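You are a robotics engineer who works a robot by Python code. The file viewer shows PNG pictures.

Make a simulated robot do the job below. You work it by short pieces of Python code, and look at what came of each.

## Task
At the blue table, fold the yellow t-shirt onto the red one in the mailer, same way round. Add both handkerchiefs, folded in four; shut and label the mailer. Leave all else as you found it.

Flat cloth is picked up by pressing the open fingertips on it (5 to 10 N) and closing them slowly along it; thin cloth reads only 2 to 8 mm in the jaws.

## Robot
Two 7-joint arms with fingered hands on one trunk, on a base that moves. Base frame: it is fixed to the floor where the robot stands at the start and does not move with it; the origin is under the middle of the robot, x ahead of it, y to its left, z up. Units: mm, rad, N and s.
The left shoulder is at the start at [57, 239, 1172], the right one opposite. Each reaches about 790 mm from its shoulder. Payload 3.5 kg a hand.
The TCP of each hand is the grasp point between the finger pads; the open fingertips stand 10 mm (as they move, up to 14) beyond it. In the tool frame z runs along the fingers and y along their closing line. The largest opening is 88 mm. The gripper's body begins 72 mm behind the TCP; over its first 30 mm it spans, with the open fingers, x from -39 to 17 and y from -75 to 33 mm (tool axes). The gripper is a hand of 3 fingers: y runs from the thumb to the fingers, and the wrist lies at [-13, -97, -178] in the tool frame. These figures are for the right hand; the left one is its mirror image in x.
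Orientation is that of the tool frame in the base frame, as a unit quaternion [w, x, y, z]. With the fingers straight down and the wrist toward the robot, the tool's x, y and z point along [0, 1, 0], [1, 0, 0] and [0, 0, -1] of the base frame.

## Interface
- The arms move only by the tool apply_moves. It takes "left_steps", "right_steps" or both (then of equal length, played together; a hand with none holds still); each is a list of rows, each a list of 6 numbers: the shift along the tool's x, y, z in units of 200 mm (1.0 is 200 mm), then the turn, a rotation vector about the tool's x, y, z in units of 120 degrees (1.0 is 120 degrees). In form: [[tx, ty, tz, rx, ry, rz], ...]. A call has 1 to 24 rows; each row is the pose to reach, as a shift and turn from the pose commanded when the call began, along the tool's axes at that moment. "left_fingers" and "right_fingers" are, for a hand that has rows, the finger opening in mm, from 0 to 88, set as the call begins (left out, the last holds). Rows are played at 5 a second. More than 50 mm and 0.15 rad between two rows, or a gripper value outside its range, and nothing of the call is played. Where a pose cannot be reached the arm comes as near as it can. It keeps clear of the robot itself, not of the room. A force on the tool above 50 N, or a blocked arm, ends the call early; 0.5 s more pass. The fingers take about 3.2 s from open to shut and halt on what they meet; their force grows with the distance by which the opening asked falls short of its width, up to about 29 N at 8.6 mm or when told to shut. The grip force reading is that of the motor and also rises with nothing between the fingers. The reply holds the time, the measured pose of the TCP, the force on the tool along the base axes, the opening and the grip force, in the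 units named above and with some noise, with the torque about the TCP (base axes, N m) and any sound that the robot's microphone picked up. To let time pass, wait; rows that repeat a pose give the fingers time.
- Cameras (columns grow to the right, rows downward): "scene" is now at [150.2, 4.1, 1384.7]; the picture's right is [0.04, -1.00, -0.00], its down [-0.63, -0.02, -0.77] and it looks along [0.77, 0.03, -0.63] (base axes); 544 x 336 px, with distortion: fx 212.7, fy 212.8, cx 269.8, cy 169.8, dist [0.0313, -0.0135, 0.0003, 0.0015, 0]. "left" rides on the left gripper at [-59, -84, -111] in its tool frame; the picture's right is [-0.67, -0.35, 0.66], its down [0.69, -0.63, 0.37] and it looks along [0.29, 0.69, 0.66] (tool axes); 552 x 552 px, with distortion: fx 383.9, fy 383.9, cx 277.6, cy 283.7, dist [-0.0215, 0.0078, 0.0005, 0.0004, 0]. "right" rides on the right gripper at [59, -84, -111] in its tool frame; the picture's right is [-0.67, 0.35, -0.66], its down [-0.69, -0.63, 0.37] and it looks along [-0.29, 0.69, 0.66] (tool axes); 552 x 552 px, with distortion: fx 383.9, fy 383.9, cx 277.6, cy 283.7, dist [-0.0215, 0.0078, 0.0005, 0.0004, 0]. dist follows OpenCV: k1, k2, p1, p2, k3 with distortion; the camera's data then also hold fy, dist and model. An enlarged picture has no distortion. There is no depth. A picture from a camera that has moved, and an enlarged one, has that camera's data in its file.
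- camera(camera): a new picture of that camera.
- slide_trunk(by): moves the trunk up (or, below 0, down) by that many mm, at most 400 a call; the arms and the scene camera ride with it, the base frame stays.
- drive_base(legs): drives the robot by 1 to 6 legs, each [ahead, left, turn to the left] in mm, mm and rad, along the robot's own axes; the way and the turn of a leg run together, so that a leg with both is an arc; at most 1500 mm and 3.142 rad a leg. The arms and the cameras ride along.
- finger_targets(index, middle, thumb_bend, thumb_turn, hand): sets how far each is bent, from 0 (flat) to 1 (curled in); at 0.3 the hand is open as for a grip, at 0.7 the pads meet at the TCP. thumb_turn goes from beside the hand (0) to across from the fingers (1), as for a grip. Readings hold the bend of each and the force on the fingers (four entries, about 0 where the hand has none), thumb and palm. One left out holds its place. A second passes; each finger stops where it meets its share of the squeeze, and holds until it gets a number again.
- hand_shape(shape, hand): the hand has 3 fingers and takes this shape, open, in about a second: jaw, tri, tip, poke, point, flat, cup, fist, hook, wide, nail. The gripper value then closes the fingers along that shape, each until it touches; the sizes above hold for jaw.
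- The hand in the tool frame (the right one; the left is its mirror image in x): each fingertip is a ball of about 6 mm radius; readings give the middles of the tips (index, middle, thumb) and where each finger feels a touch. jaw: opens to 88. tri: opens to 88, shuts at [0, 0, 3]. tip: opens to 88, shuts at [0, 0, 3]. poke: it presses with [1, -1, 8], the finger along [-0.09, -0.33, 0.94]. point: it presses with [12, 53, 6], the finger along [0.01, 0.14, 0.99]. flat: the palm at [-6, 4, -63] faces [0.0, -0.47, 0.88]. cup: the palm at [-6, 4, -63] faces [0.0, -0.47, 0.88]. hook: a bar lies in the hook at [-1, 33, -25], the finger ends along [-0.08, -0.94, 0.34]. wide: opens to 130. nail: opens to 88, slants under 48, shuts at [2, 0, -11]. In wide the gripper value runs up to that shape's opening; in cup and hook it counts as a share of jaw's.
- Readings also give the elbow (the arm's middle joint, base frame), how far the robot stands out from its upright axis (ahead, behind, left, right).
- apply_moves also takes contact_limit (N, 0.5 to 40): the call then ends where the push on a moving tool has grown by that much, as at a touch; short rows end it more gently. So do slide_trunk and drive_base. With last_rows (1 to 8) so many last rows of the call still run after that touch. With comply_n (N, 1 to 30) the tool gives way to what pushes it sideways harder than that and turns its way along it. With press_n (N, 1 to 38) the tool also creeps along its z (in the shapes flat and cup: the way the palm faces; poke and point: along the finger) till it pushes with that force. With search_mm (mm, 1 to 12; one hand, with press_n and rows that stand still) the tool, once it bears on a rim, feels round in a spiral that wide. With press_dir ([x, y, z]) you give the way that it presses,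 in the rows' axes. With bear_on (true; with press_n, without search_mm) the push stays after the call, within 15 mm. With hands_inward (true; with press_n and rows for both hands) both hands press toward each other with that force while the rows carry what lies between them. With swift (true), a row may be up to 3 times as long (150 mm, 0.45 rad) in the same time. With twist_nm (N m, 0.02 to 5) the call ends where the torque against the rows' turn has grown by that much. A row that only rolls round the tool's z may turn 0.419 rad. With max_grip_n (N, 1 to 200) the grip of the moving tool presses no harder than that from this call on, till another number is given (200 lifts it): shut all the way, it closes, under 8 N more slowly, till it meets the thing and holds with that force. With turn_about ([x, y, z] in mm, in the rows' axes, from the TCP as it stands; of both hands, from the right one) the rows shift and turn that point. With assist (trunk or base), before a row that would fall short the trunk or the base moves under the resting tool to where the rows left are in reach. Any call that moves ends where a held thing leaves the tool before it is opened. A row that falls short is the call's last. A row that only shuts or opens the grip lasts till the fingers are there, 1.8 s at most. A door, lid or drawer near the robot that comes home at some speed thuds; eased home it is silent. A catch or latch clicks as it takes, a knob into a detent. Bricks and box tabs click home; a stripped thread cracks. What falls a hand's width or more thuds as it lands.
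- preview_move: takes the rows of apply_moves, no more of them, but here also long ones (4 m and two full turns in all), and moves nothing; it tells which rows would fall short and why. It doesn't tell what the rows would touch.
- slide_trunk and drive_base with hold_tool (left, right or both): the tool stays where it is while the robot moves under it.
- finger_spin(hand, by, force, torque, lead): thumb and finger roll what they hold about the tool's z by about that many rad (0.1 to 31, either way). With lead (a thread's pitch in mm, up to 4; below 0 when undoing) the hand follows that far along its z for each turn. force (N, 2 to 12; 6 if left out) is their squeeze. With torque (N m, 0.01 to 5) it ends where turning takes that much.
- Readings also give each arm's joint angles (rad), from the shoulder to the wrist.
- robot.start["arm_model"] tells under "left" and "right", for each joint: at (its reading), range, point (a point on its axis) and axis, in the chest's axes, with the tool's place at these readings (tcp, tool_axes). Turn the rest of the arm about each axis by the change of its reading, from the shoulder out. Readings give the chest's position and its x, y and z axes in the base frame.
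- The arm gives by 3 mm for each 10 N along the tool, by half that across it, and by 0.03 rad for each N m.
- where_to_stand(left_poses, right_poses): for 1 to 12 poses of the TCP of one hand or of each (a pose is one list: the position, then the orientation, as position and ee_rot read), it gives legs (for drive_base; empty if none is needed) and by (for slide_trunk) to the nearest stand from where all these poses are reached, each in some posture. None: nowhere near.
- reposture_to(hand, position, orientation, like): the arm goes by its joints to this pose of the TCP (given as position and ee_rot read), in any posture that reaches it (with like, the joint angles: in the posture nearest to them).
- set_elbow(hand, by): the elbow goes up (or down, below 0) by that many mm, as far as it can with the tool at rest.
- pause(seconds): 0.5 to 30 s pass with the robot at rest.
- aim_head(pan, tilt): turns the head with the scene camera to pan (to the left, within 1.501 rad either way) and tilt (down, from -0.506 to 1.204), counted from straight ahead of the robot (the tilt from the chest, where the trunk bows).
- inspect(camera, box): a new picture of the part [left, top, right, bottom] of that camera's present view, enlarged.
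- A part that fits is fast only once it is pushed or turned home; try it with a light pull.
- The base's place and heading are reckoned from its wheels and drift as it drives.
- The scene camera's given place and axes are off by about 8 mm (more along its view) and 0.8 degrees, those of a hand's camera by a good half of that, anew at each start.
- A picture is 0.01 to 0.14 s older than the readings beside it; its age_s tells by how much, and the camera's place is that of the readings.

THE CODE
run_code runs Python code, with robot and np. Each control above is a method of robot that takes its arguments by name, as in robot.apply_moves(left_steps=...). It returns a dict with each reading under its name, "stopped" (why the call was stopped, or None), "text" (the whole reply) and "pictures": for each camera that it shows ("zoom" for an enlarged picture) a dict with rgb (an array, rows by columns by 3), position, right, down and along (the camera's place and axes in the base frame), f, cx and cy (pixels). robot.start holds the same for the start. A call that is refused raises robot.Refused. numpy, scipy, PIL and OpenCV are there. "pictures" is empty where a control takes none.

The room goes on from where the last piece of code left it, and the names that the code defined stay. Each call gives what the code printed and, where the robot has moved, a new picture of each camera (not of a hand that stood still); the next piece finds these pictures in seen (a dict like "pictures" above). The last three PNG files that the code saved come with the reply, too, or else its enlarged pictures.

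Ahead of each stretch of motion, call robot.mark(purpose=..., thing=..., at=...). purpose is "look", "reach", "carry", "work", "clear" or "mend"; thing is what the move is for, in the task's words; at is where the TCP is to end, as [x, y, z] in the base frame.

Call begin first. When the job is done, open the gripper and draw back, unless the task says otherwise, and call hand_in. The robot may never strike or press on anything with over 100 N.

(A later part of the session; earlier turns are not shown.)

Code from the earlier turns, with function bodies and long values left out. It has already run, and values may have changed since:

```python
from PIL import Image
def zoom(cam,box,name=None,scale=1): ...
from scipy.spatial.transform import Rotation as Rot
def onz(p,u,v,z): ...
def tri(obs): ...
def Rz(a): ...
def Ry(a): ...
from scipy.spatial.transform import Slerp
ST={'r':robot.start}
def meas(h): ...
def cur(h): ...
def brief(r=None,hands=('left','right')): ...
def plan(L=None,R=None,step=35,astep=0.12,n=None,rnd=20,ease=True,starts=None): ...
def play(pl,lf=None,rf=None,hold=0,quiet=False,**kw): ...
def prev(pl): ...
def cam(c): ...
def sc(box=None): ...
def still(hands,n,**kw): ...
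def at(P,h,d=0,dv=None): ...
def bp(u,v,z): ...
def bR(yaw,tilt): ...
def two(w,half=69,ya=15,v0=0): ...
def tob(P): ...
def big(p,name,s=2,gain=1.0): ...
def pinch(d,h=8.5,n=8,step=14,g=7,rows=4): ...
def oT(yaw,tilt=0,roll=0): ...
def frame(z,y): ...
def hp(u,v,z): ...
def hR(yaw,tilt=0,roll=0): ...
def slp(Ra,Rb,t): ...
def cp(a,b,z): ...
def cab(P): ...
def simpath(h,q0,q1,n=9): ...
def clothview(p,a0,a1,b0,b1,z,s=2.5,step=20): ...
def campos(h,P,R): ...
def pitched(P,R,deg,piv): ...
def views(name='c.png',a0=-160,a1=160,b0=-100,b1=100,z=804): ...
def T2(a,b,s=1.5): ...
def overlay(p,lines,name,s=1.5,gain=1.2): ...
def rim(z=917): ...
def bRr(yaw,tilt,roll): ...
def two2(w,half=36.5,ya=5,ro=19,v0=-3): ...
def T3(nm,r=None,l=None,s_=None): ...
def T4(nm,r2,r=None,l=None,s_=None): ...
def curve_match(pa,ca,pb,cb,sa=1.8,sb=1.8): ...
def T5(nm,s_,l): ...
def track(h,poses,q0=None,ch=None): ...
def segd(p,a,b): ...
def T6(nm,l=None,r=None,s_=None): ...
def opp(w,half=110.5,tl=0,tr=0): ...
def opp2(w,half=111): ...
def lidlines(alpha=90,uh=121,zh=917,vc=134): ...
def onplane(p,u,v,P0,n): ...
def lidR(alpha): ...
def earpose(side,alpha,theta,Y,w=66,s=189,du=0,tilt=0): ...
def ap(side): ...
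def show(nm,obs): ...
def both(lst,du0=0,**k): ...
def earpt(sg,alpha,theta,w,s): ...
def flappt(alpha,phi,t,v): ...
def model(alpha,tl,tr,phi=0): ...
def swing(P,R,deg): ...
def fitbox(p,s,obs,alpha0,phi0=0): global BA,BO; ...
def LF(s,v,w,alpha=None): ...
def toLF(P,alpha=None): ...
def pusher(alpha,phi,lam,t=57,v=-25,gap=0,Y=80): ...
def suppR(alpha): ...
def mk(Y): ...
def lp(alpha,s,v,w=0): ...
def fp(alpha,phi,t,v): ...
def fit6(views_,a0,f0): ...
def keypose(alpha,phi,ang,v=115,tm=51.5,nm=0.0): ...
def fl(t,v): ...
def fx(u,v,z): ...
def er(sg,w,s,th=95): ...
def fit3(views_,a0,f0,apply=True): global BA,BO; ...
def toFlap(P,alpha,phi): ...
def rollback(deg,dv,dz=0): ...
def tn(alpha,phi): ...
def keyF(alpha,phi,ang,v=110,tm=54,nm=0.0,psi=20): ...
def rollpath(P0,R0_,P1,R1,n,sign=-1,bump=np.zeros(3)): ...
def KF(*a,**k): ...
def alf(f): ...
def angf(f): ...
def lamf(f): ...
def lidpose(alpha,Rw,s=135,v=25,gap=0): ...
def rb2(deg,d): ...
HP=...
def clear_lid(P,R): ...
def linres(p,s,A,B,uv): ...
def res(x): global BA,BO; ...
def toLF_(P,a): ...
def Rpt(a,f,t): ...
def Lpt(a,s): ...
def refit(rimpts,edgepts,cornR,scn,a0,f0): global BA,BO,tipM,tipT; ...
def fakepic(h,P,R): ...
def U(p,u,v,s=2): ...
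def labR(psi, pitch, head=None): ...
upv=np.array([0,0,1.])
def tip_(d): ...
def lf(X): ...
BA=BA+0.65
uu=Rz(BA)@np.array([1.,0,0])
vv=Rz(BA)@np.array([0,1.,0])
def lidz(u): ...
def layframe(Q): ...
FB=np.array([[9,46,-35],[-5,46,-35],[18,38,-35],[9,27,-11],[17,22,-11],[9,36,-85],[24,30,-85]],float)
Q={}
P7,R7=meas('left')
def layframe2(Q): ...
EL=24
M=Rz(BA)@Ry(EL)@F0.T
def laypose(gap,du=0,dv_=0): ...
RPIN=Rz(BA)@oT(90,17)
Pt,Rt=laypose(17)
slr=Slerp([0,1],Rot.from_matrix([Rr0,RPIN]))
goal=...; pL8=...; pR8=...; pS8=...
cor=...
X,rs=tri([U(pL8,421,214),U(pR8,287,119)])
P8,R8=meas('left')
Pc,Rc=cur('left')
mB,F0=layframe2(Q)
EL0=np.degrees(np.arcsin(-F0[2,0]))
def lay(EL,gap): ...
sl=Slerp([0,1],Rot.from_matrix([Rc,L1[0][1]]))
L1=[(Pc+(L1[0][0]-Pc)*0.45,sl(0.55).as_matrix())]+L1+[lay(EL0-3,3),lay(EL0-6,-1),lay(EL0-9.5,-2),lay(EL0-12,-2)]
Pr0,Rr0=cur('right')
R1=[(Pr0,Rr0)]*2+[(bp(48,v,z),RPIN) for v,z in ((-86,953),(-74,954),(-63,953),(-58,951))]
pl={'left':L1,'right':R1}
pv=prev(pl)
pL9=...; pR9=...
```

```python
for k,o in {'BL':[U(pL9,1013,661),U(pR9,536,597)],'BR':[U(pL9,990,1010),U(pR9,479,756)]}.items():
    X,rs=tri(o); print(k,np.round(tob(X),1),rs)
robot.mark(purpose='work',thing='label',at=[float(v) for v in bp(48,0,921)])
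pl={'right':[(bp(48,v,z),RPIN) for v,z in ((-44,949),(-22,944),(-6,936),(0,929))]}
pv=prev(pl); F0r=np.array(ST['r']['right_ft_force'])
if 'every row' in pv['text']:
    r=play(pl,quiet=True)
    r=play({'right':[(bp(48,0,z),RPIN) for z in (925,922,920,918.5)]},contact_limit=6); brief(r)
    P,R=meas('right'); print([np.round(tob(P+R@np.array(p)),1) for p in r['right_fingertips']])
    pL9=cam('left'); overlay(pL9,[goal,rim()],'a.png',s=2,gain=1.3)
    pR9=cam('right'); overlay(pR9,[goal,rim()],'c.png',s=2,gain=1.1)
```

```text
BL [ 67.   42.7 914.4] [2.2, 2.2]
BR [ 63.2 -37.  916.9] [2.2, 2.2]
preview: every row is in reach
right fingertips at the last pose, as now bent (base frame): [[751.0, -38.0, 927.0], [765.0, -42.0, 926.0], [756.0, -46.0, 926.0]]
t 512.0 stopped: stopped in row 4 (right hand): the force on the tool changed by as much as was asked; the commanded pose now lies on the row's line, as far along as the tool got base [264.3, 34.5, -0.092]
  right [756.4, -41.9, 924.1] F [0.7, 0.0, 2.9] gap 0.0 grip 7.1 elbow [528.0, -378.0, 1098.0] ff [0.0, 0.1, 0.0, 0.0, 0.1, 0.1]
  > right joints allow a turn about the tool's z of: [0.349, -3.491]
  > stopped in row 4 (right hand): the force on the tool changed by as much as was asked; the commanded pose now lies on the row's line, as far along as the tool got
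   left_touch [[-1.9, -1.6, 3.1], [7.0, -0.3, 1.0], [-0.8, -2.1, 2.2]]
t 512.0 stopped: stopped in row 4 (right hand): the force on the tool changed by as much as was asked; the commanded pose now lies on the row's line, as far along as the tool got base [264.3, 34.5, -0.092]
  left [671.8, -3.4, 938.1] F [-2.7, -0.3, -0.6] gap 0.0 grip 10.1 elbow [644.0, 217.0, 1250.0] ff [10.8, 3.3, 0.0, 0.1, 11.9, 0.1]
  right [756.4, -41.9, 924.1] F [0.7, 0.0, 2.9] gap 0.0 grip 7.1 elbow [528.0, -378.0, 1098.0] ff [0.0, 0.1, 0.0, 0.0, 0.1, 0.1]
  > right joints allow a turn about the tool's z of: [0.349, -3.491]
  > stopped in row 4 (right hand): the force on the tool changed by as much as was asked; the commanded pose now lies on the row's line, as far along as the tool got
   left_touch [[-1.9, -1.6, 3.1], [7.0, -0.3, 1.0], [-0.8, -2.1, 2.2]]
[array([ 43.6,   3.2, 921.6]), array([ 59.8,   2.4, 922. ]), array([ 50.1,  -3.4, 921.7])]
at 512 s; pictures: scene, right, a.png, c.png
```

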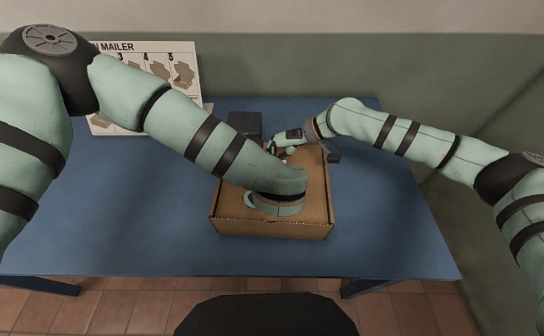

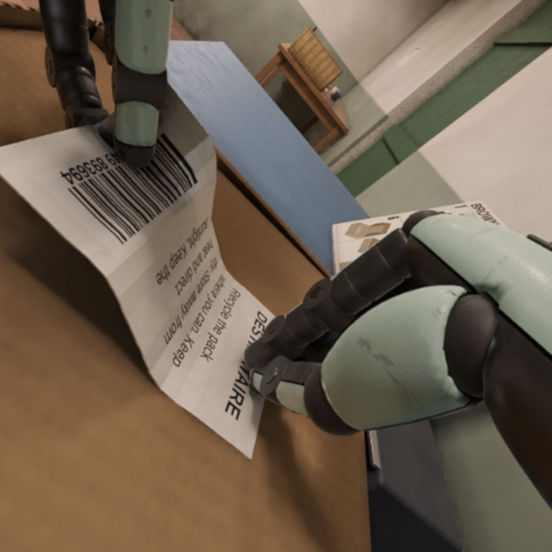

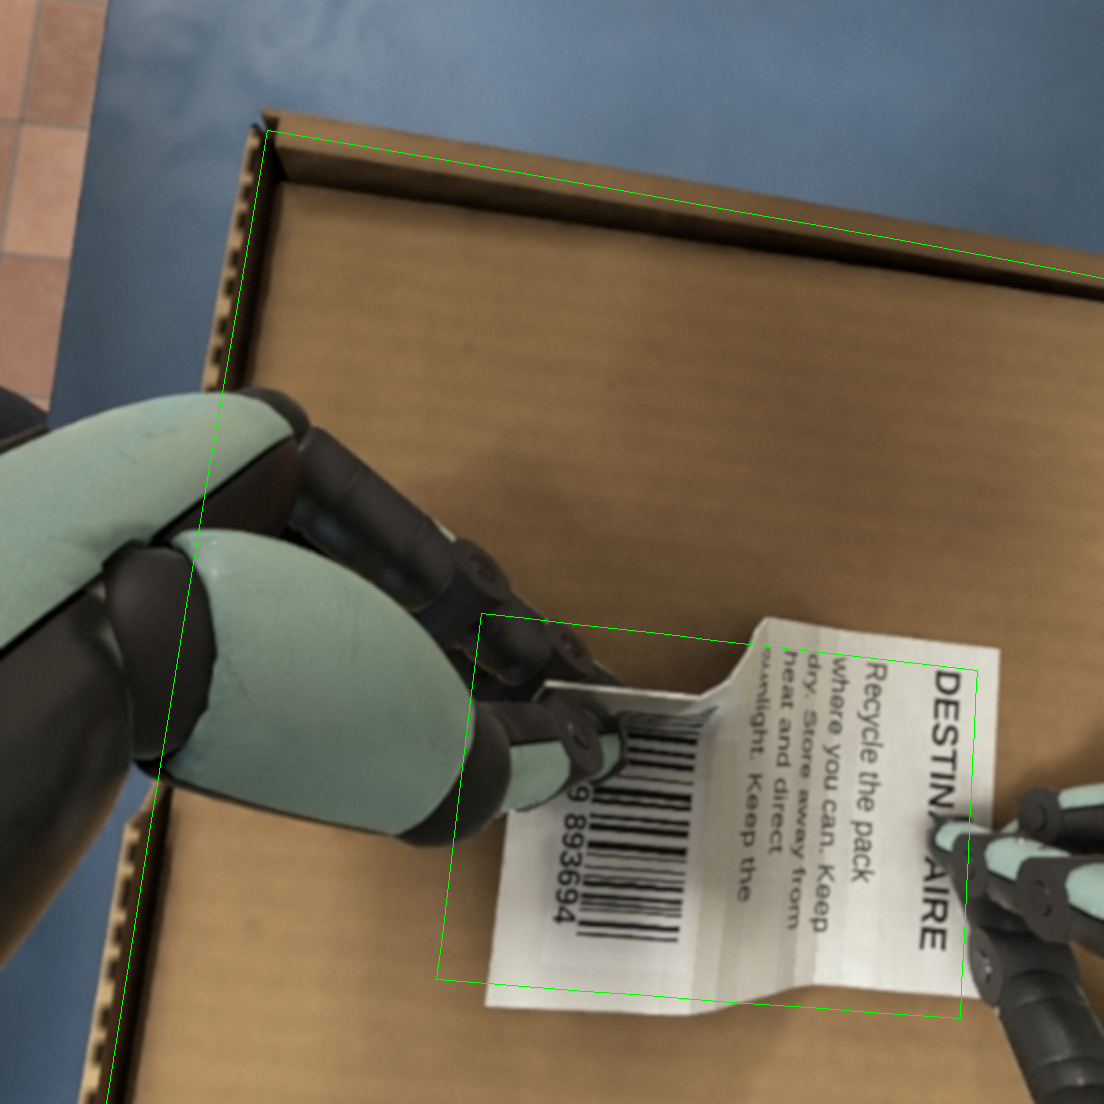

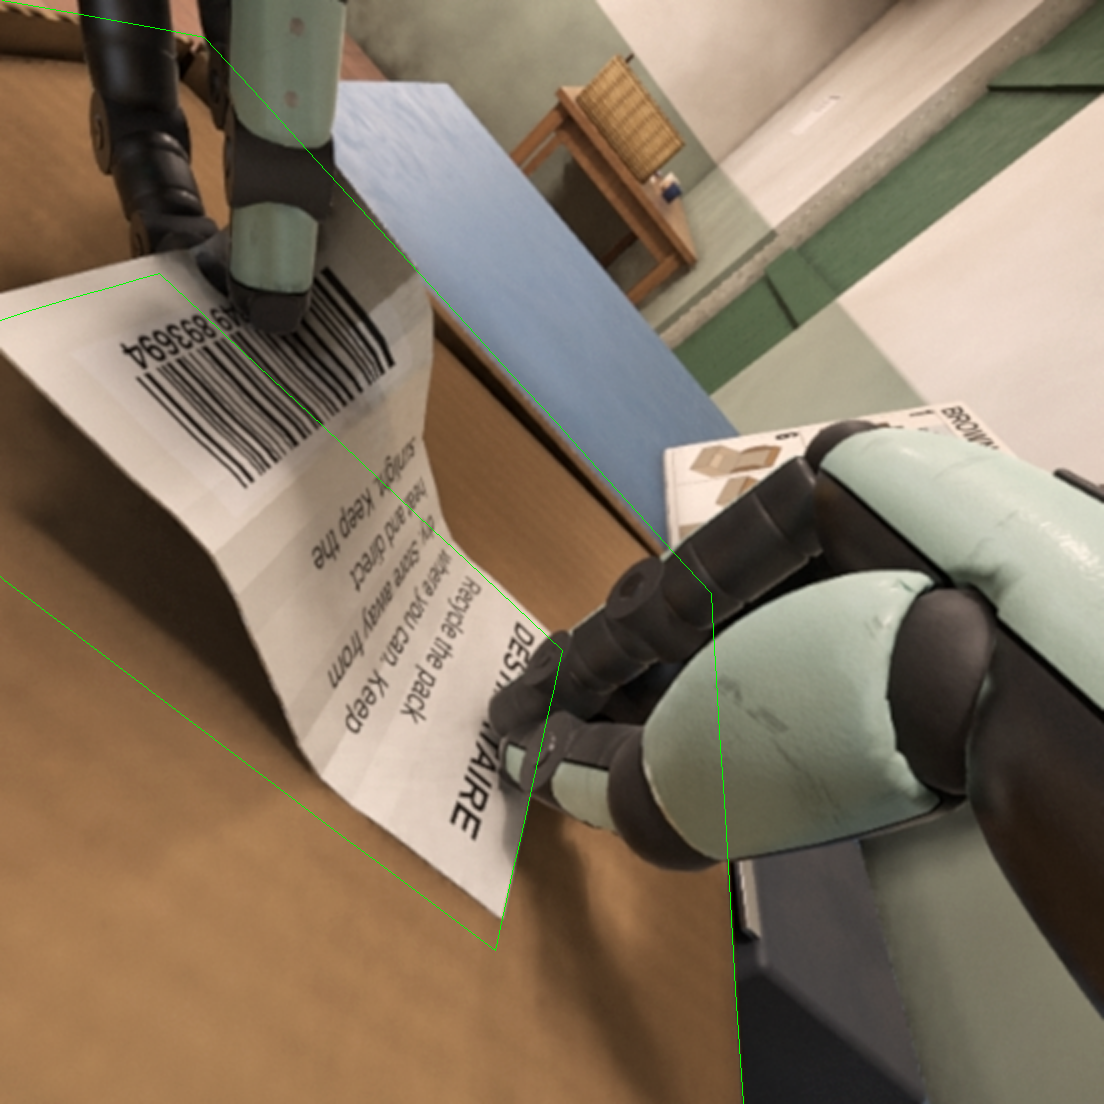

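```python
Pc,Rc=cur('left'); Pr0,Rr0=cur('right'); print(np.round(tob(Pr0),1))
Pp=bp(48,0,921.8)
robot.mark(purpose='clear',thing='label',at=[float(v) for v in Pc-uu*40+vv*22+upv*18])
L2=[(Pc-uu*a+vv*b+upv*c,Rc) for a,b,c in ((0.5,0,0.5),(1,0.3,1),(1.5,0.5,1.5),(2,1,2),(4,2,2.5))]
r=play({'left':L2,'right':[(Pp,RPIN)]*5},lf=18)
if r['left_finger_gap']>8:
    L3=[(Pc-uu*a+vv*b+upv*c,Rc) for a,b,c in ((11,5,3),(21,10,5),(32,17,10),(40,22,18))]
    r=play({'left':L3}); brief(r)
pL9=cam('left'); overlay(pL9,[goal,rim()],'a.png',s=2,gain=1.3)
pR9=cam('right'); overlay(pR9,[goal,rim()],'c.png',s=2,gain=1.1)
```

```text
[ 49.3   0.7 924.1]
t 513.5 stopped: None base [264.3, 34.5, -0.092]
  left [667.8, -0.6, 940.6] F [-2.4, -0.8, -1.3] gap 24.2 grip 0.1 elbow [644.0, 218.0, 1252.0] ff [0.0, 0.0, 0.0, 0.0, 0.0, 0.1]
  right [754.3, -42.9, 923.3] F [0.8, 0.4, 4.9] gap 0.0 grip 7.1 elbow [526.0, -380.0, 1097.0] ff [0.1, 0.0, 0.1, 0.0, 0.0, 0.0]
  > left joints allow a turn about the tool's z of: [0.698, -3.142]
  > right joints allow a turn about the tool's z of: [0.349, -3.491]
t 514.9 stopped: None base [264.3, 34.5, -0.092]
  left [636.6, 26.0, 956.1] F [-4.4, -0.7, -1.0] gap 20.0 grip 0.0 elbow [644.0, 231.0, 1266.0] ff [0.0, 0.1, 0.0, 0.1, 0.0, 0.0]
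  > left joints allow a turn about the tool's z of: [0.698, -3.316]
   right_touch [None, None, [-0.1, -2.1, 5.1]]
t 514.9 stopped: None base [264.3, 34.5, -0.092]
  left [636.6, 26.0, 956.1] F [-4.4, -0.7, -1.0] gap 20.0 grip 0.0 elbow [644.0, 231.0, 1266.0] ff [0.0, 0.1, 0.0, 0.1, 0.0, 0.0]
  right [754.6, -42.5, 922.9] F [0.8, 1.6, 5.1] gap 0.0 grip 6.0 elbow [527.0, -379.0, 1097.0] ff [0.1, 0.0, 0.1, 0.0, 8.0, 0.0]
  > left joints allow a turn about the tool's z of: [0.698, -3.316]
   right_touch [None, None, [-0.1, -2.1, 5.1]]
at 515 s; pictures: scene, left, a.png, c.png
```

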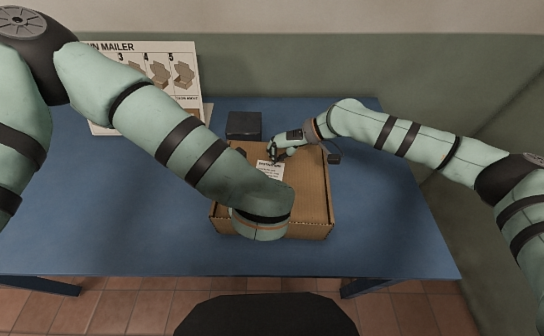

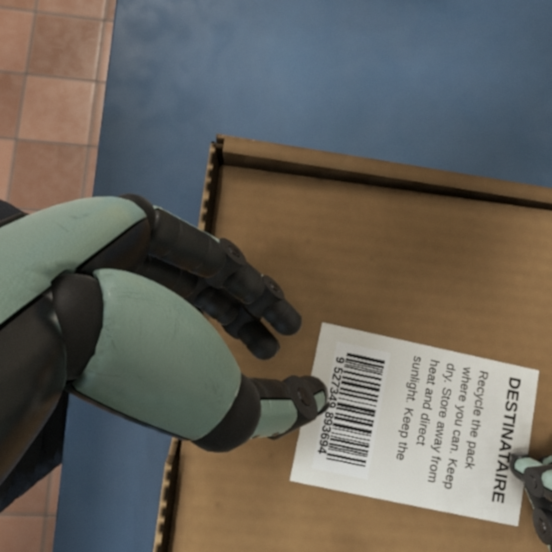

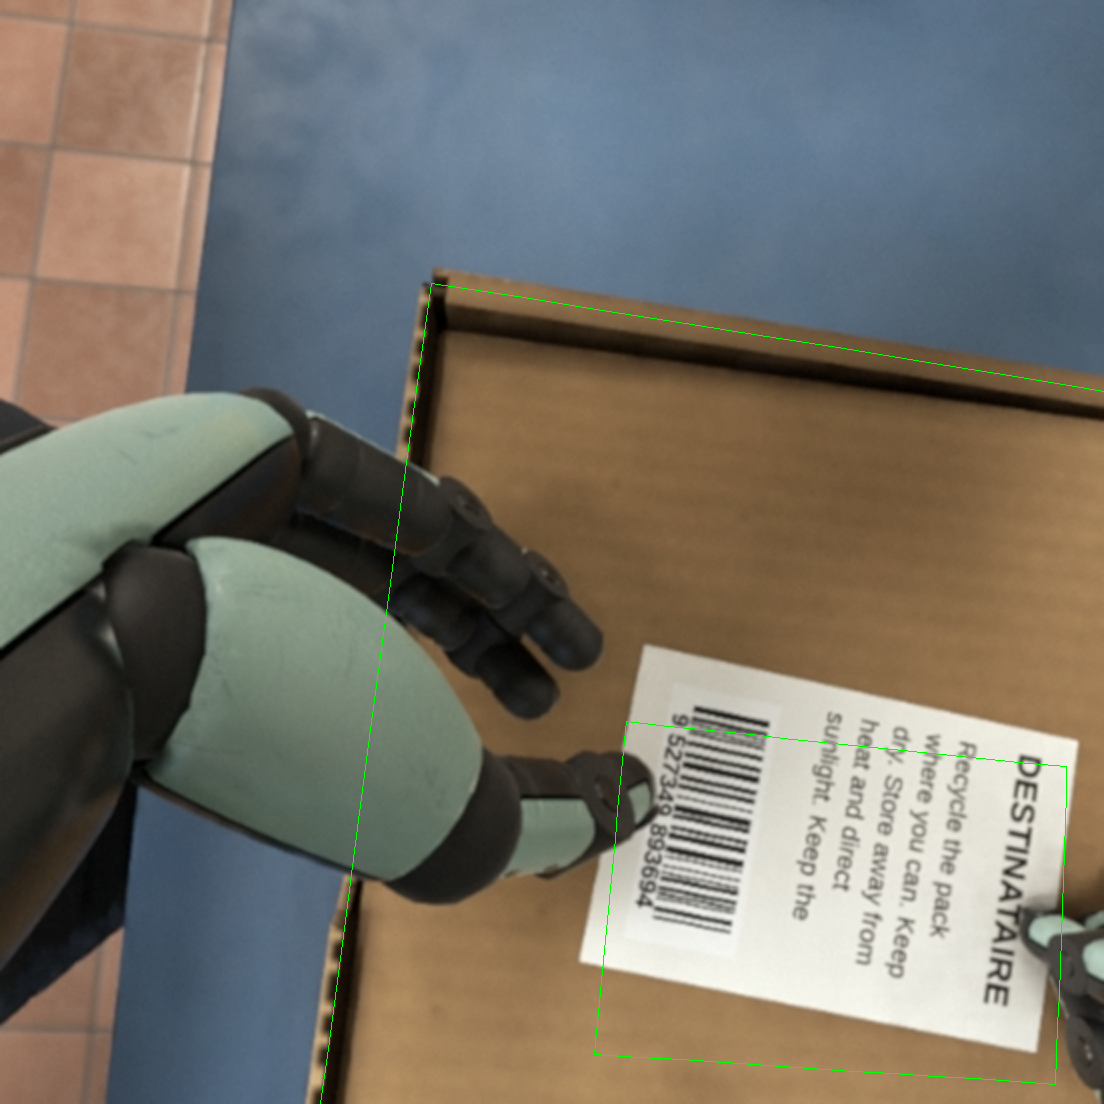

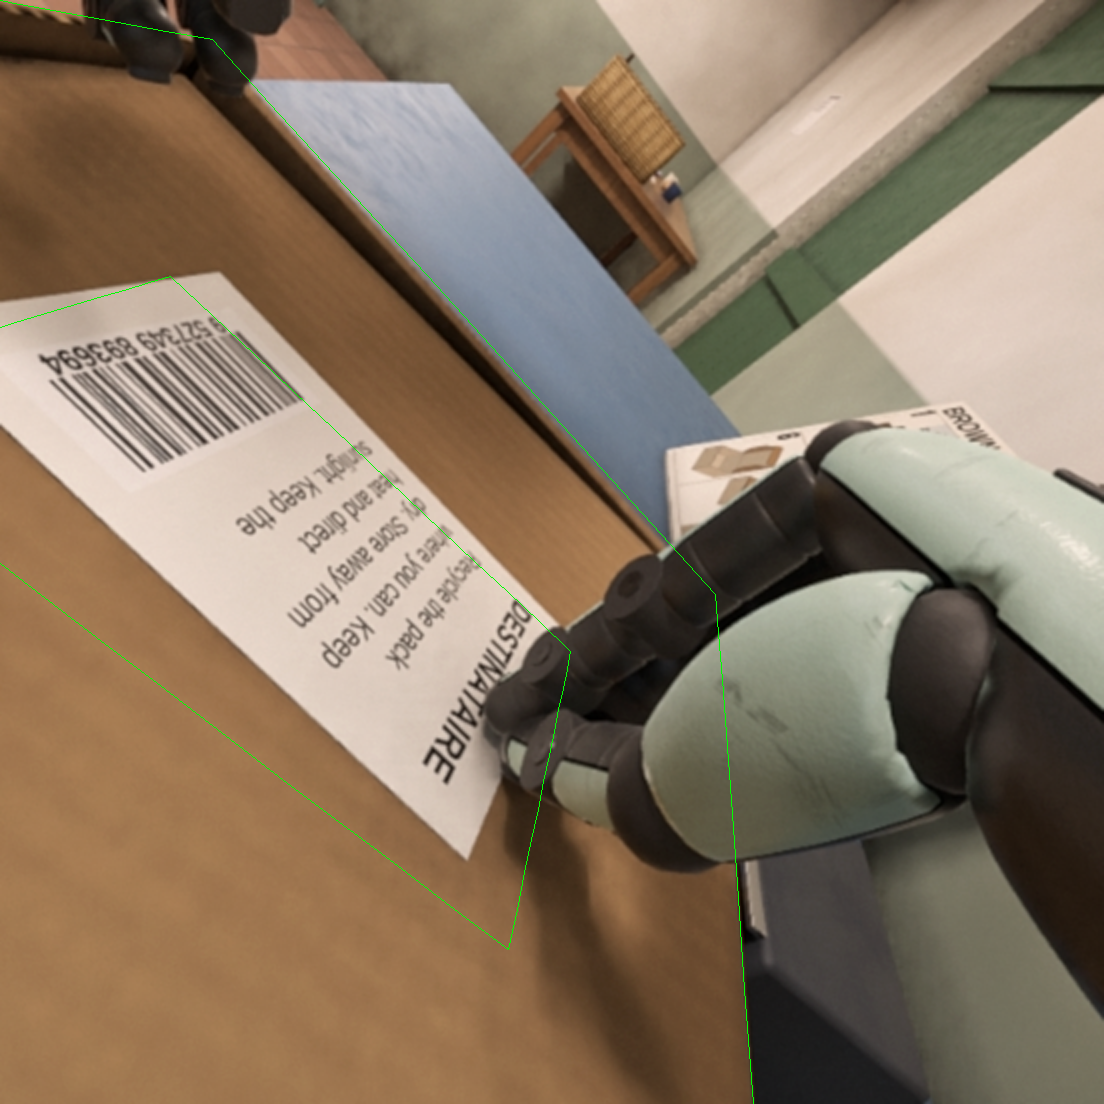

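```python
def labfit(p,cs,dz=0):
    o=[]
    for uv in cs:
        X=onz(*U(p,*uv),913+dz); X=onz(*U(p,*uv),lidz(tob(X)[0])-1+dz); o.append(tob(X))
    o=np.array(o); return o
o=labfit(pL9,[(645,644),(580,961),(1036,1053),(1079,741)]); print(np.round(o,1),np.round(o.mean(0),1),[round(float(np.linalg.norm(o[i]-o[(i+1)%4])),1) for i in range(4)])
d=(o[2]+o[3]-o[0]-o[1])/2; print('angle',np.degrees(np.arctan2(d[1],d[0])))
print(np.round(labfit(pL9,[(445,329),(1100,419)]),1))
print([np.round(tob(onz(*U(pL9,*uv),917)),1) for uv in ((435,267),(1100,376),(310,1100),(343,905))])
o2=labfit(pR9,[(220,272),(467,860),(0,430)]); print(np.round(o2,1))
for k,ob in {'FL':[U(pL9,645,644),U(pR9,220,272)],'BR':[U(pL9,1036,1053),U(pR9,467,860)]}.items():
    X,rs=tri(ob); print(k,np.round(tob(X),1),rs)
pz=zoom('right',[40,100,330,440]); big(pz,'a.png',s=2,gain=1.1)
```

```text
[[-56.9  60.2 910.9]
 [-65.5 -19.  910.6]
 [ 55.  -33.2 913.8]
 [ 64.   47.1 914. ]] [ -0.9  13.8 912.3] [79.6, 121.4, 80.9, 121.7]
angle -6.427735431002557
[[-118.2  136.7  909.3]
 [  67.8  138.   914.1]]
[array([-122.2,  149.5,  917. ]), array([ 65. , 149.3, 917. ]), array([-125.2,  -50.9,  917. ]), array([-123.5,   -8. ,  917. ])]
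[[-58.2  57.8 910.9]
 [ 48.5 -30.1 913.6]
 [-46.2 -21.6 911.2]]
FL [-57.7  59.8 910.2] [1.0, 1.0]
BR [ 49.4 -31.4 916.8] [2.5, 2.5]
at 515 s; pictures: a.png
```

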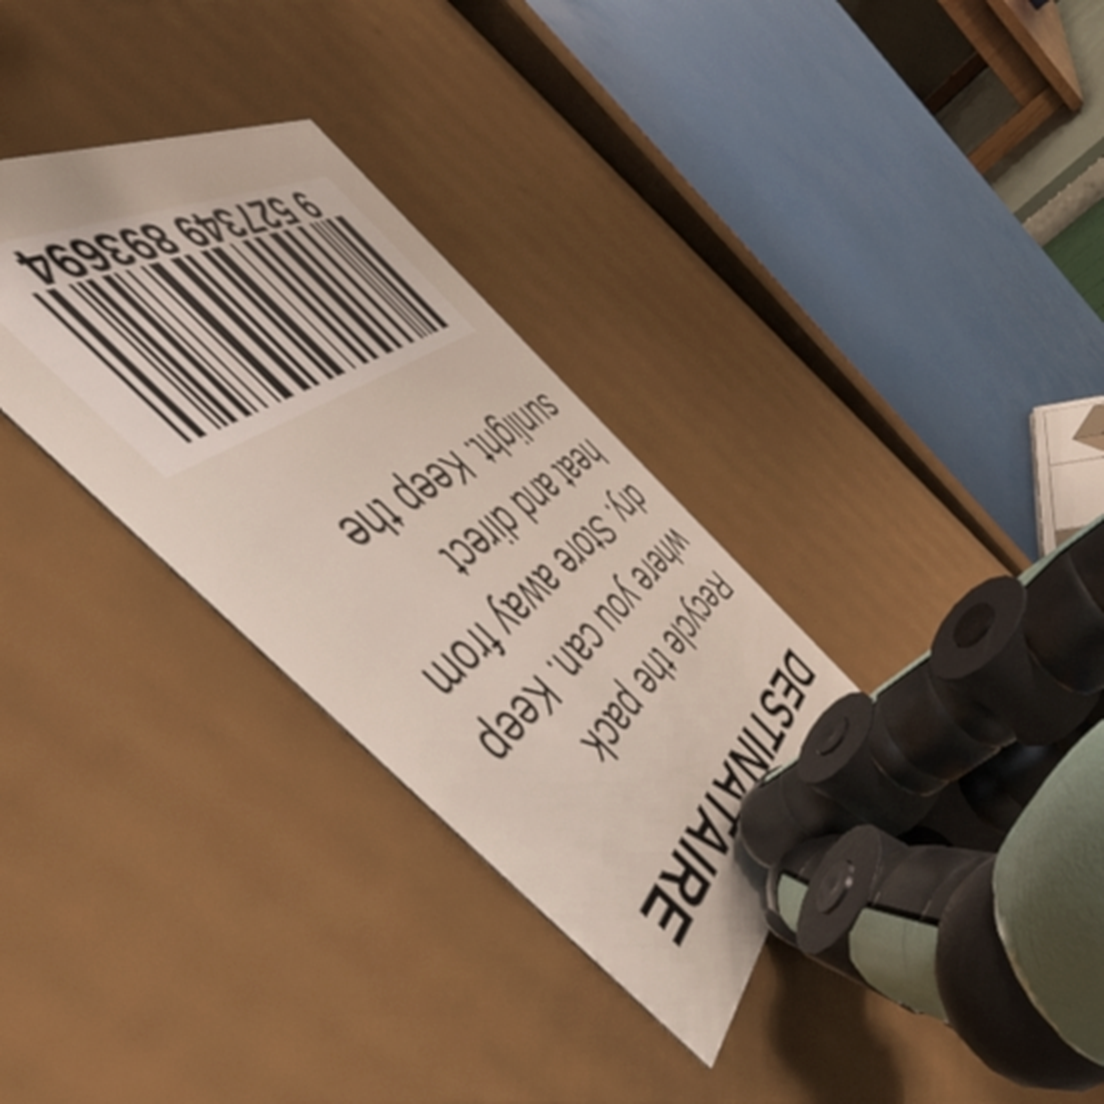

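```python
robot.mark(purpose='work',thing='label',at=[float(v) for v in bp(40,-14,921)])
pl={'right':[(bp(u,v,z),RPIN) for u,v,z in ((47,-3,921.3),(44,-8,921),(41,-13,920.8),(40,-14,920.8))]}
r=play(pl); print(np.round(tob(meas('right')[0]),1))
pL10=cam('left'); overlay(pL10,[goal,rim()],'a.png',s=2,gain=1.3)
d=np.abs(np.asarray(pL10['rgb']).astype(float)-np.asarray(pL9['rgb']).astype(float)).sum(2)
Image.fromarray(np.clip(d*1.5,0,255).astype(np.uint8)).resize((828,828)).save('b.png')
```

```text
t 516.2 stopped: None base [264.4, 34.5, -0.092]
  right [745.3, -54.9, 922.2] F [3.6, 0.7, 4.8] gap 0.0 grip 6.8 elbow [516.0, -392.0, 1097.0] ff [0.1, 0.0, 0.0, 0.0, 0.0, 0.0]
  > right joints allow a turn about the tool's z of: [0.349, -3.665]
[ 40.9 -14.1 922.2]
at 516 s; pictures: scene, right, a.png, b.png
```

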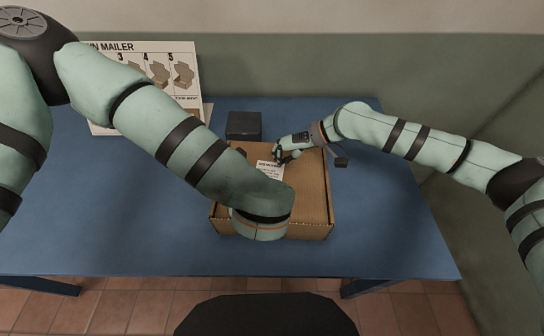

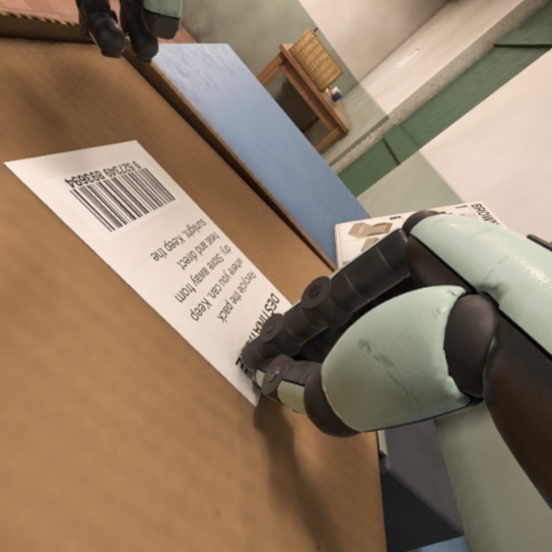

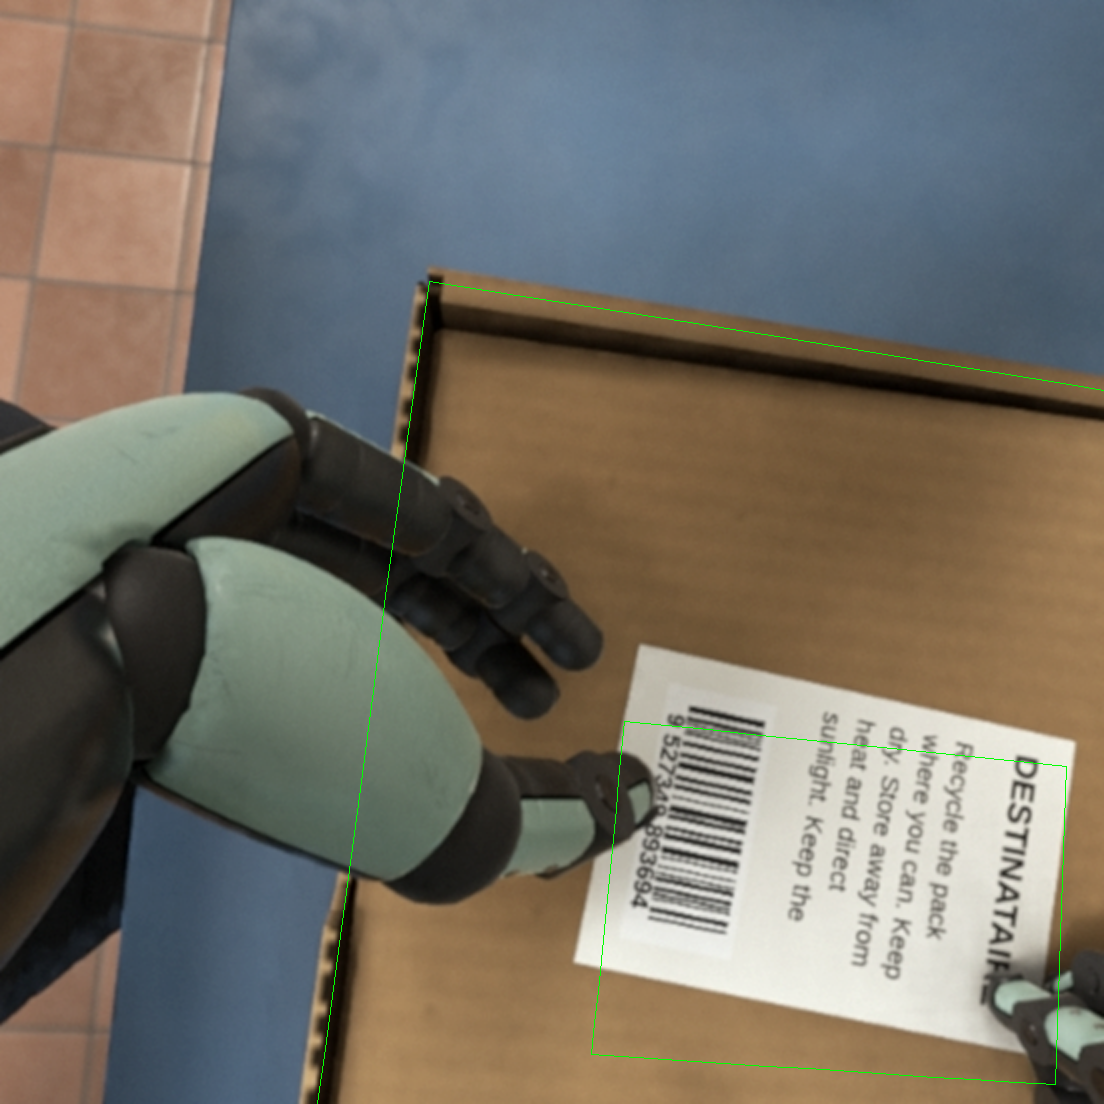

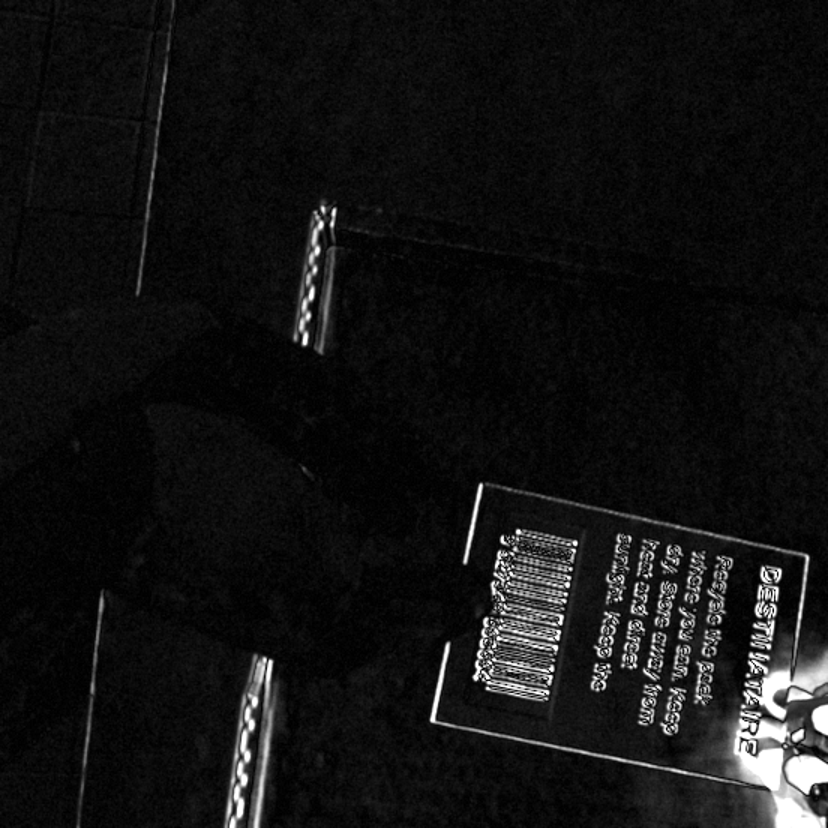

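```python
LC0=np.array([-1.8,13.3]); LA_=-6.5
def lp(a,b,z):
    c,s=np.cos(np.radians(LA_)),np.sin(np.radians(LA_)); u=LC0[0]+a*c-b*s; v=LC0[1]+a*s+b*c
    return bp(u,v,z+lidz(u)-lidz(48))
Pc,Rc=cur('left'); RREST=labR(15,30)
sl=Slerp([0,1],Rot.from_matrix([Rc,RREST]))
plL=plan(L=[(Pc+upv*35+vv*45-uu*10,sl(0.2).as_matrix()),(np.array([610,270,1020.]),RREST)],step=42,astep=0.12)['left']
print(len(plL)); tr=track('left',plL); print(max(t[1] for t in tr),np.round(tr[-1][0],2),np.round(tr[-1][2]))
Pr0,Rr0=cur('right')
n=len(plL)
plR=[(Pr0+upv*4,RPIN),(Pr0+upv*7+(lp(16,0,929)-Pr0)*np.array([.25,.25,0]),RPIN)]+[(Pr0+upv*7+(lp(16,0,929)-Pr0-upv*7)*s,RPIN) for s in np.linspace(0.25,1,n-1)[1:]]
pl={'left':plL,'right':plR}; pv=prev(pl)
if 'every row' in pv['text']:
    robot.mark(purpose='clear',thing='label',at=[float(v) for v in plL[-1][0]])
    r=play(pl,lf=88)
    robot.mark(purpose='work',thing='label',at=[float(v) for v in lp(-44,0,920)])
    for i,a in enumerate((16,-14,-44)):
        rows=([] if i==0 else [lp(a+26,0,929),lp(a+10,0,930)])+[lp(a,0,926),lp(a,0,920.5),lp(a,0,919.5)]
        r=play({'right':[(P,RPIN) for P in rows]})
        print(np.round(tob(meas('right')[0]),1))
        if r['stopped']: break
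    pS=sc([205,125,345,235]); big(pS,'a.png',s=2,gain=1.2)
```

```text
8
61.11958447199928 [ 2.39  1.81 -2.55  2.49 -1.98  0.97  0.4 ] [ 420.  537. 1318.]
preview: left hand would fall short: row 4, 5, 6, 7, 8 (row 4: joint 4 at its end (1 is at the shoulder); short by 36.0 mm and 0.087 rad; the last pose is in reach with the trunk moved by 100.0 mm; with assist the robot looks for a place from which the rows are in reach)
left fingertips at the last pose, as now bent (base frame): [[609.0, 276.0, 1003.0], [603.0, 263.0, 1003.0], [620.0, 265.0, 1030.0]]
right fingertips at the last pose, as now bent (base frame): [[718.0, -22.0, 926.0], [733.0, -24.0, 926.0], [724.0, -26.0, 927.0]]
at 517 s; pictures: scene
```

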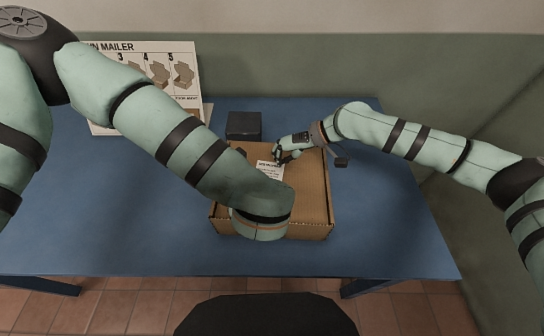

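```python
RREST=labR(30,30); sl=Slerp([0,1],Rot.from_matrix([Rc,RREST]))
plL=plan(L=[(Pc+upv*32+vv*45+uu*15,sl(0.25).as_matrix()),(np.array([720,270,990.]),RREST)],step=42,astep=0.12)['left']
tr=track('left',plL); print(len(plL),max(t[1] for t in tr),[round(t[0][3],2) for t in tr],np.round(tr[-1][2]))
n=len(plL)
plR=[(Pr0+upv*4,RPIN),(Pr0+upv*7+(lp(16,0,929)-Pr0)*np.array([.25,.25,0]),RPIN)]+[(Pr0+upv*7+(lp(16,0,929)-Pr0-upv*7)*s,RPIN) for s in np.linspace(0.25,1,n-1)[1:]]
pl={'left':plL,'right':plR}; pv=prev(pl)
if 'every row' in pv['text']:
    robot.mark(purpose='clear',thing='label',at=[float(v) for v in plL[-1][0]])
    r=play(pl,lf=88)
    robot.mark(purpose='work',thing='label',at=[float(v) for v in lp(-44,0,920)])
    for i,a in enumerate((16,-14,-44)):
        rows=([] if i==0 else [lp(a+27,0,928),lp(a+10,0,930)])+[lp(a,0,926),lp(a,0,920.5),lp(a,0,919.5)]
        r=play({'right':[(P,RPIN) for P in rows]})
        print(np.round(tob(meas('right')[0]),1))
        if r['stopped']: break
    pS=sc([205,125,345,235]); big(pS,'a.png',s=2,gain=1.2)
```

```text
8 0.003436768218138337 [np.float64(2.26), np.float64(2.35), np.float64(2.41), np.float64(2.44), np.float64(2.44), np.float64(2.4), np.float64(2.33), np.float64(2.3)] [ 467.  533. 1282.]
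preview: every row is in reach
left fingertips at the last pose, as now bent (base frame): [[721.0, 276.0, 973.0], [711.0, 266.0, 973.0], [728.0, 263.0, 1000.0]]
right fingertips at the last pose, as now bent (base frame): [[718.0, -22.0, 926.0], [733.0, -24.0, 926.0], [724.0, -26.0, 927.0]]
t 519.4 stopped: None base [264.3, 34.5, -0.092]
  left [720.9, 268.8, 987.3] F [-3.4, 0.4, -1.2] gap 83.4 grip 0.1 elbow [467.0, 534.0, 1279.9] ff [0.0, 0.0, 0.0, 0.0, 0.0, 0.1]
  right [722.9, -24.9, 927.9] F [0.6, -0.3, 1.2] gap 0.0 grip 2.7 elbow [522.0, -389.0, 1101.0] ff [0.1, 0.0, 0.1, 0.0, 0.0, 0.1]
  > left joints allow a turn about the tool's z of: [0.698, -4.538]
  > right joints allow a turn about the tool's z of: [0.175, -3.84]
t 520.4 stopped: None base [264.3, 34.5, -0.092]
  right [722.7, -24.6, 921.6] F [-0.7, 0.6, 7.8] gap 0.0 grip 6.6 elbow [521.0, -388.0, 1096.0] ff [0.0, 5.7, 0.1, 0.0, 0.0, 0.0]
  > right joints allow a turn about the tool's z of: [0.175, -3.84]
   right_touch [None, [-10.5, 0.5, 7.9], None]
[ 13.   11.4 921.6]
t 521.9 stopped: None base [264.3, 34.5, -0.092]
  right [694.4, -15.8, 920.9] F [1.1, -0.8, 10.0] gap 0.0 grip 6.8 elbow [515.0, -396.0, 1098.0] ff [0.0, 0.0, 0.1, 0.0, 0.1, 0.0]
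  > right joints allow a turn about the tool's z of: [0.175, -4.014]
[-16.5  14.7 920.9]
t 523.4 stopped: None base [264.3, 34.5, -0.092]
  right [665.4, -6.7, 919.5] F [0.2, 0.6, 6.2] gap 0.0 grip 6.6 elbow [510.9, -401.0, 1103.0] ff [0.0, 0.1, 0.1, 0.0, 0.0, 0.0]
  > right joints allow a turn about the tool's z of: [2.094, -4.014]
[-46.7  18.1 919.5]
at 523 s; pictures: scene, right, left, a.png
```

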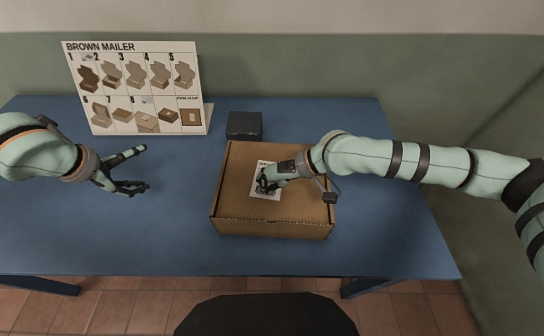

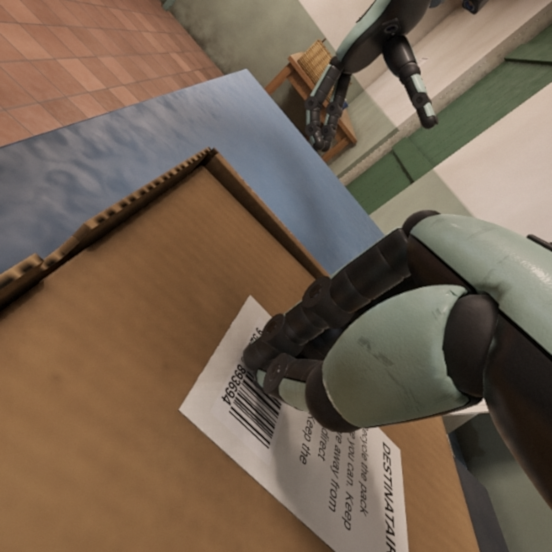

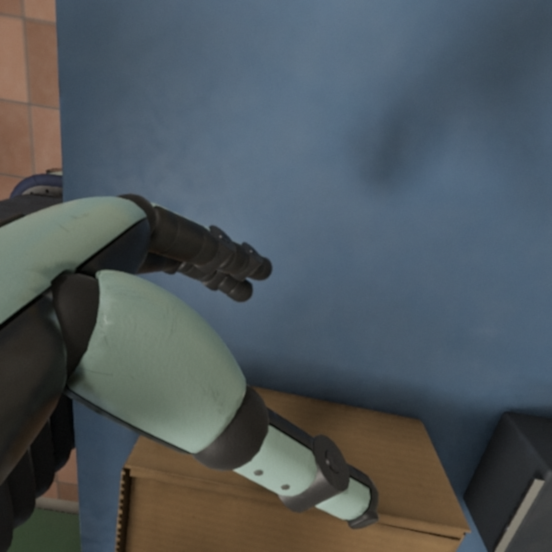

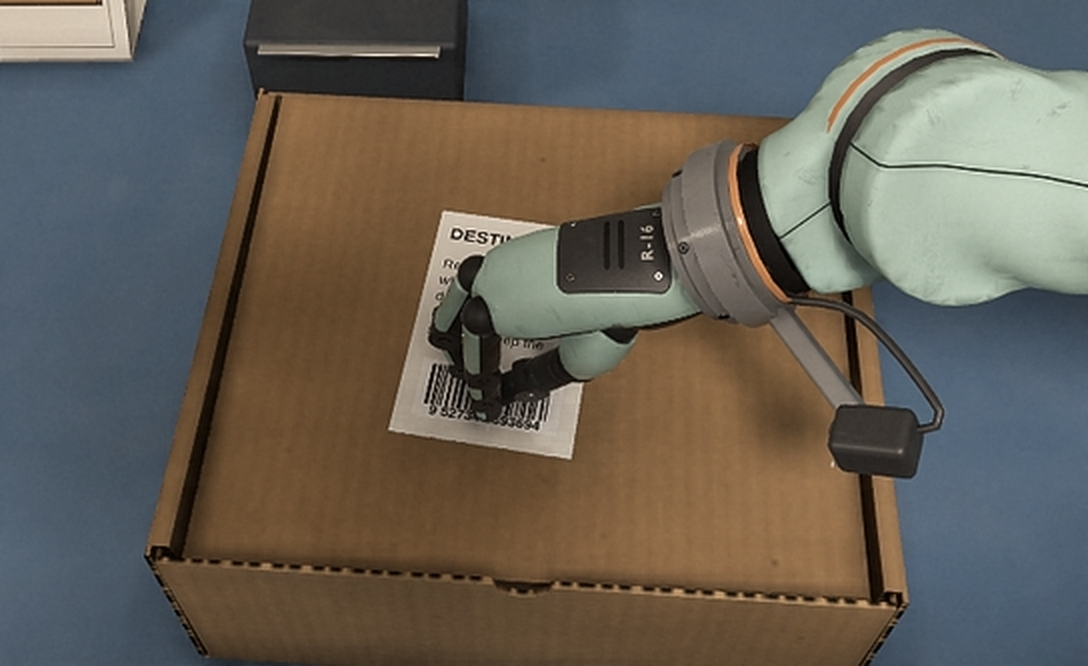

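```python
RUP=Rz(BA+LA_)@oT(90,0); Pr0,Rr0=cur('right'); sl=Slerp([0,1],Rot.from_matrix([Rr0,RUP]))
pl={'right':[(Pr0+upv*6,Rr0),(lp(-44,0,935),sl(0.3).as_matrix())]}
robot.mark(purpose='work',thing='label',at=[float(v) for v in lp(43,0,920)])
pv=prev({'right':pl['right']+[(lp(a,0,920),RUP) for a in (-44,0,43)]})
if 'every row' in pv['text']:
    r=play(pl,quiet=True)
    r=play({'right':[(lp(-44,0,z),sl(s).as_matrix()) for z,s in ((938,0.55),(938,0.8),(936,1),(932,1),(929,1))]},rf=42)
    print(r['right_fingertips'])
    for i,a in enumerate((-44,0,43)):
        rows=([] if i==0 else [lp(a-40,0,928),lp(a-22,0,932),lp(a-6,0,930)])+[lp(a,0,925.5),lp(a,0,921),lp(a,0,919.8)]
        r=play({'right':[(P,RUP) for P in rows]})
        print(np.round(tob(meas('right')[0]),1))
        if r['stopped'] or r['right_ft_force'][2]>20: break
    pS=sc([205,125,345,235]); big(pS,'a.png',s=2,gain=1.2)
```

```text
preview: every row is in reach
right fingertips at the last pose, as now bent (base frame): [[744.0, -30.0, 917.0], [759.0, -34.0, 917.0], [750.0, -35.0, 919.0]]
t 525.4 stopped: None base [264.3, 34.5, -0.092]
  right [666.0, -7.2, 926.3] F [1.3, -0.7, 2.7] gap 41.4 grip 0.0 elbow [549.9, -371.0, 1149.0] ff [0.0, 0.0, 0.0, 0.1, 0.0, 0.0]
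  > right joints allow a turn about the tool's z of: [1.571, -4.363]
[[5.6, 27.5, 3.7], [-8.5, 26.6, 3.1], [0.4, -27.8, 1.8]]
t 526.4 stopped: None base [264.3, 34.5, -0.092]
  right [666.1, -6.3, 919.8] F [-0.8, 0.2, 6.7] gap 42.2 grip 0.0 elbow [550.0, -370.0, 1144.0] ff [0.0, 5.1, 0.1, 0.1, 0.0, 0.1]
  > right joints allow a turn about the tool's z of: [1.571, -4.363]
   right_touch [None, [-11.6, 26.4, 9.0], None]
[-46.1  18.7 919.8]
t 527.9 stopped: None base [264.3, 34.5, -0.092]
  right [708.0, -19.5, 921.2] F [0.7, 0.0, 9.7] gap 42.5 grip 0.0 elbow [553.0, -366.0, 1147.0] ff [0.0, 6.6, 0.0, 0.1, 0.0, 0.0]
  > right joints allow a turn about the tool's z of: [1.92, -4.189]
   right_touch [None, [-10.9, 26.3, 9.4], None]
[ -2.4  13.6 921.2]
t 529.3 stopped: None base [264.3, 34.5, -0.092]
  right [749.4, -31.8, 922.7] F [1.8, 0.5, 10.3] gap 42.5 grip 0.0 elbow [559.0, -356.0, 1145.0] ff [0.0, 6.2, 0.0, 0.0, 0.1, 0.1]
  > right joints allow a turn about the tool's z of: [2.094, -4.014]
   right_touch [None, [-6.8, 26.0, 9.3], None]
[ 40.5   9.3 922.7]
at 529 s; pictures: scene, right, a.png
```

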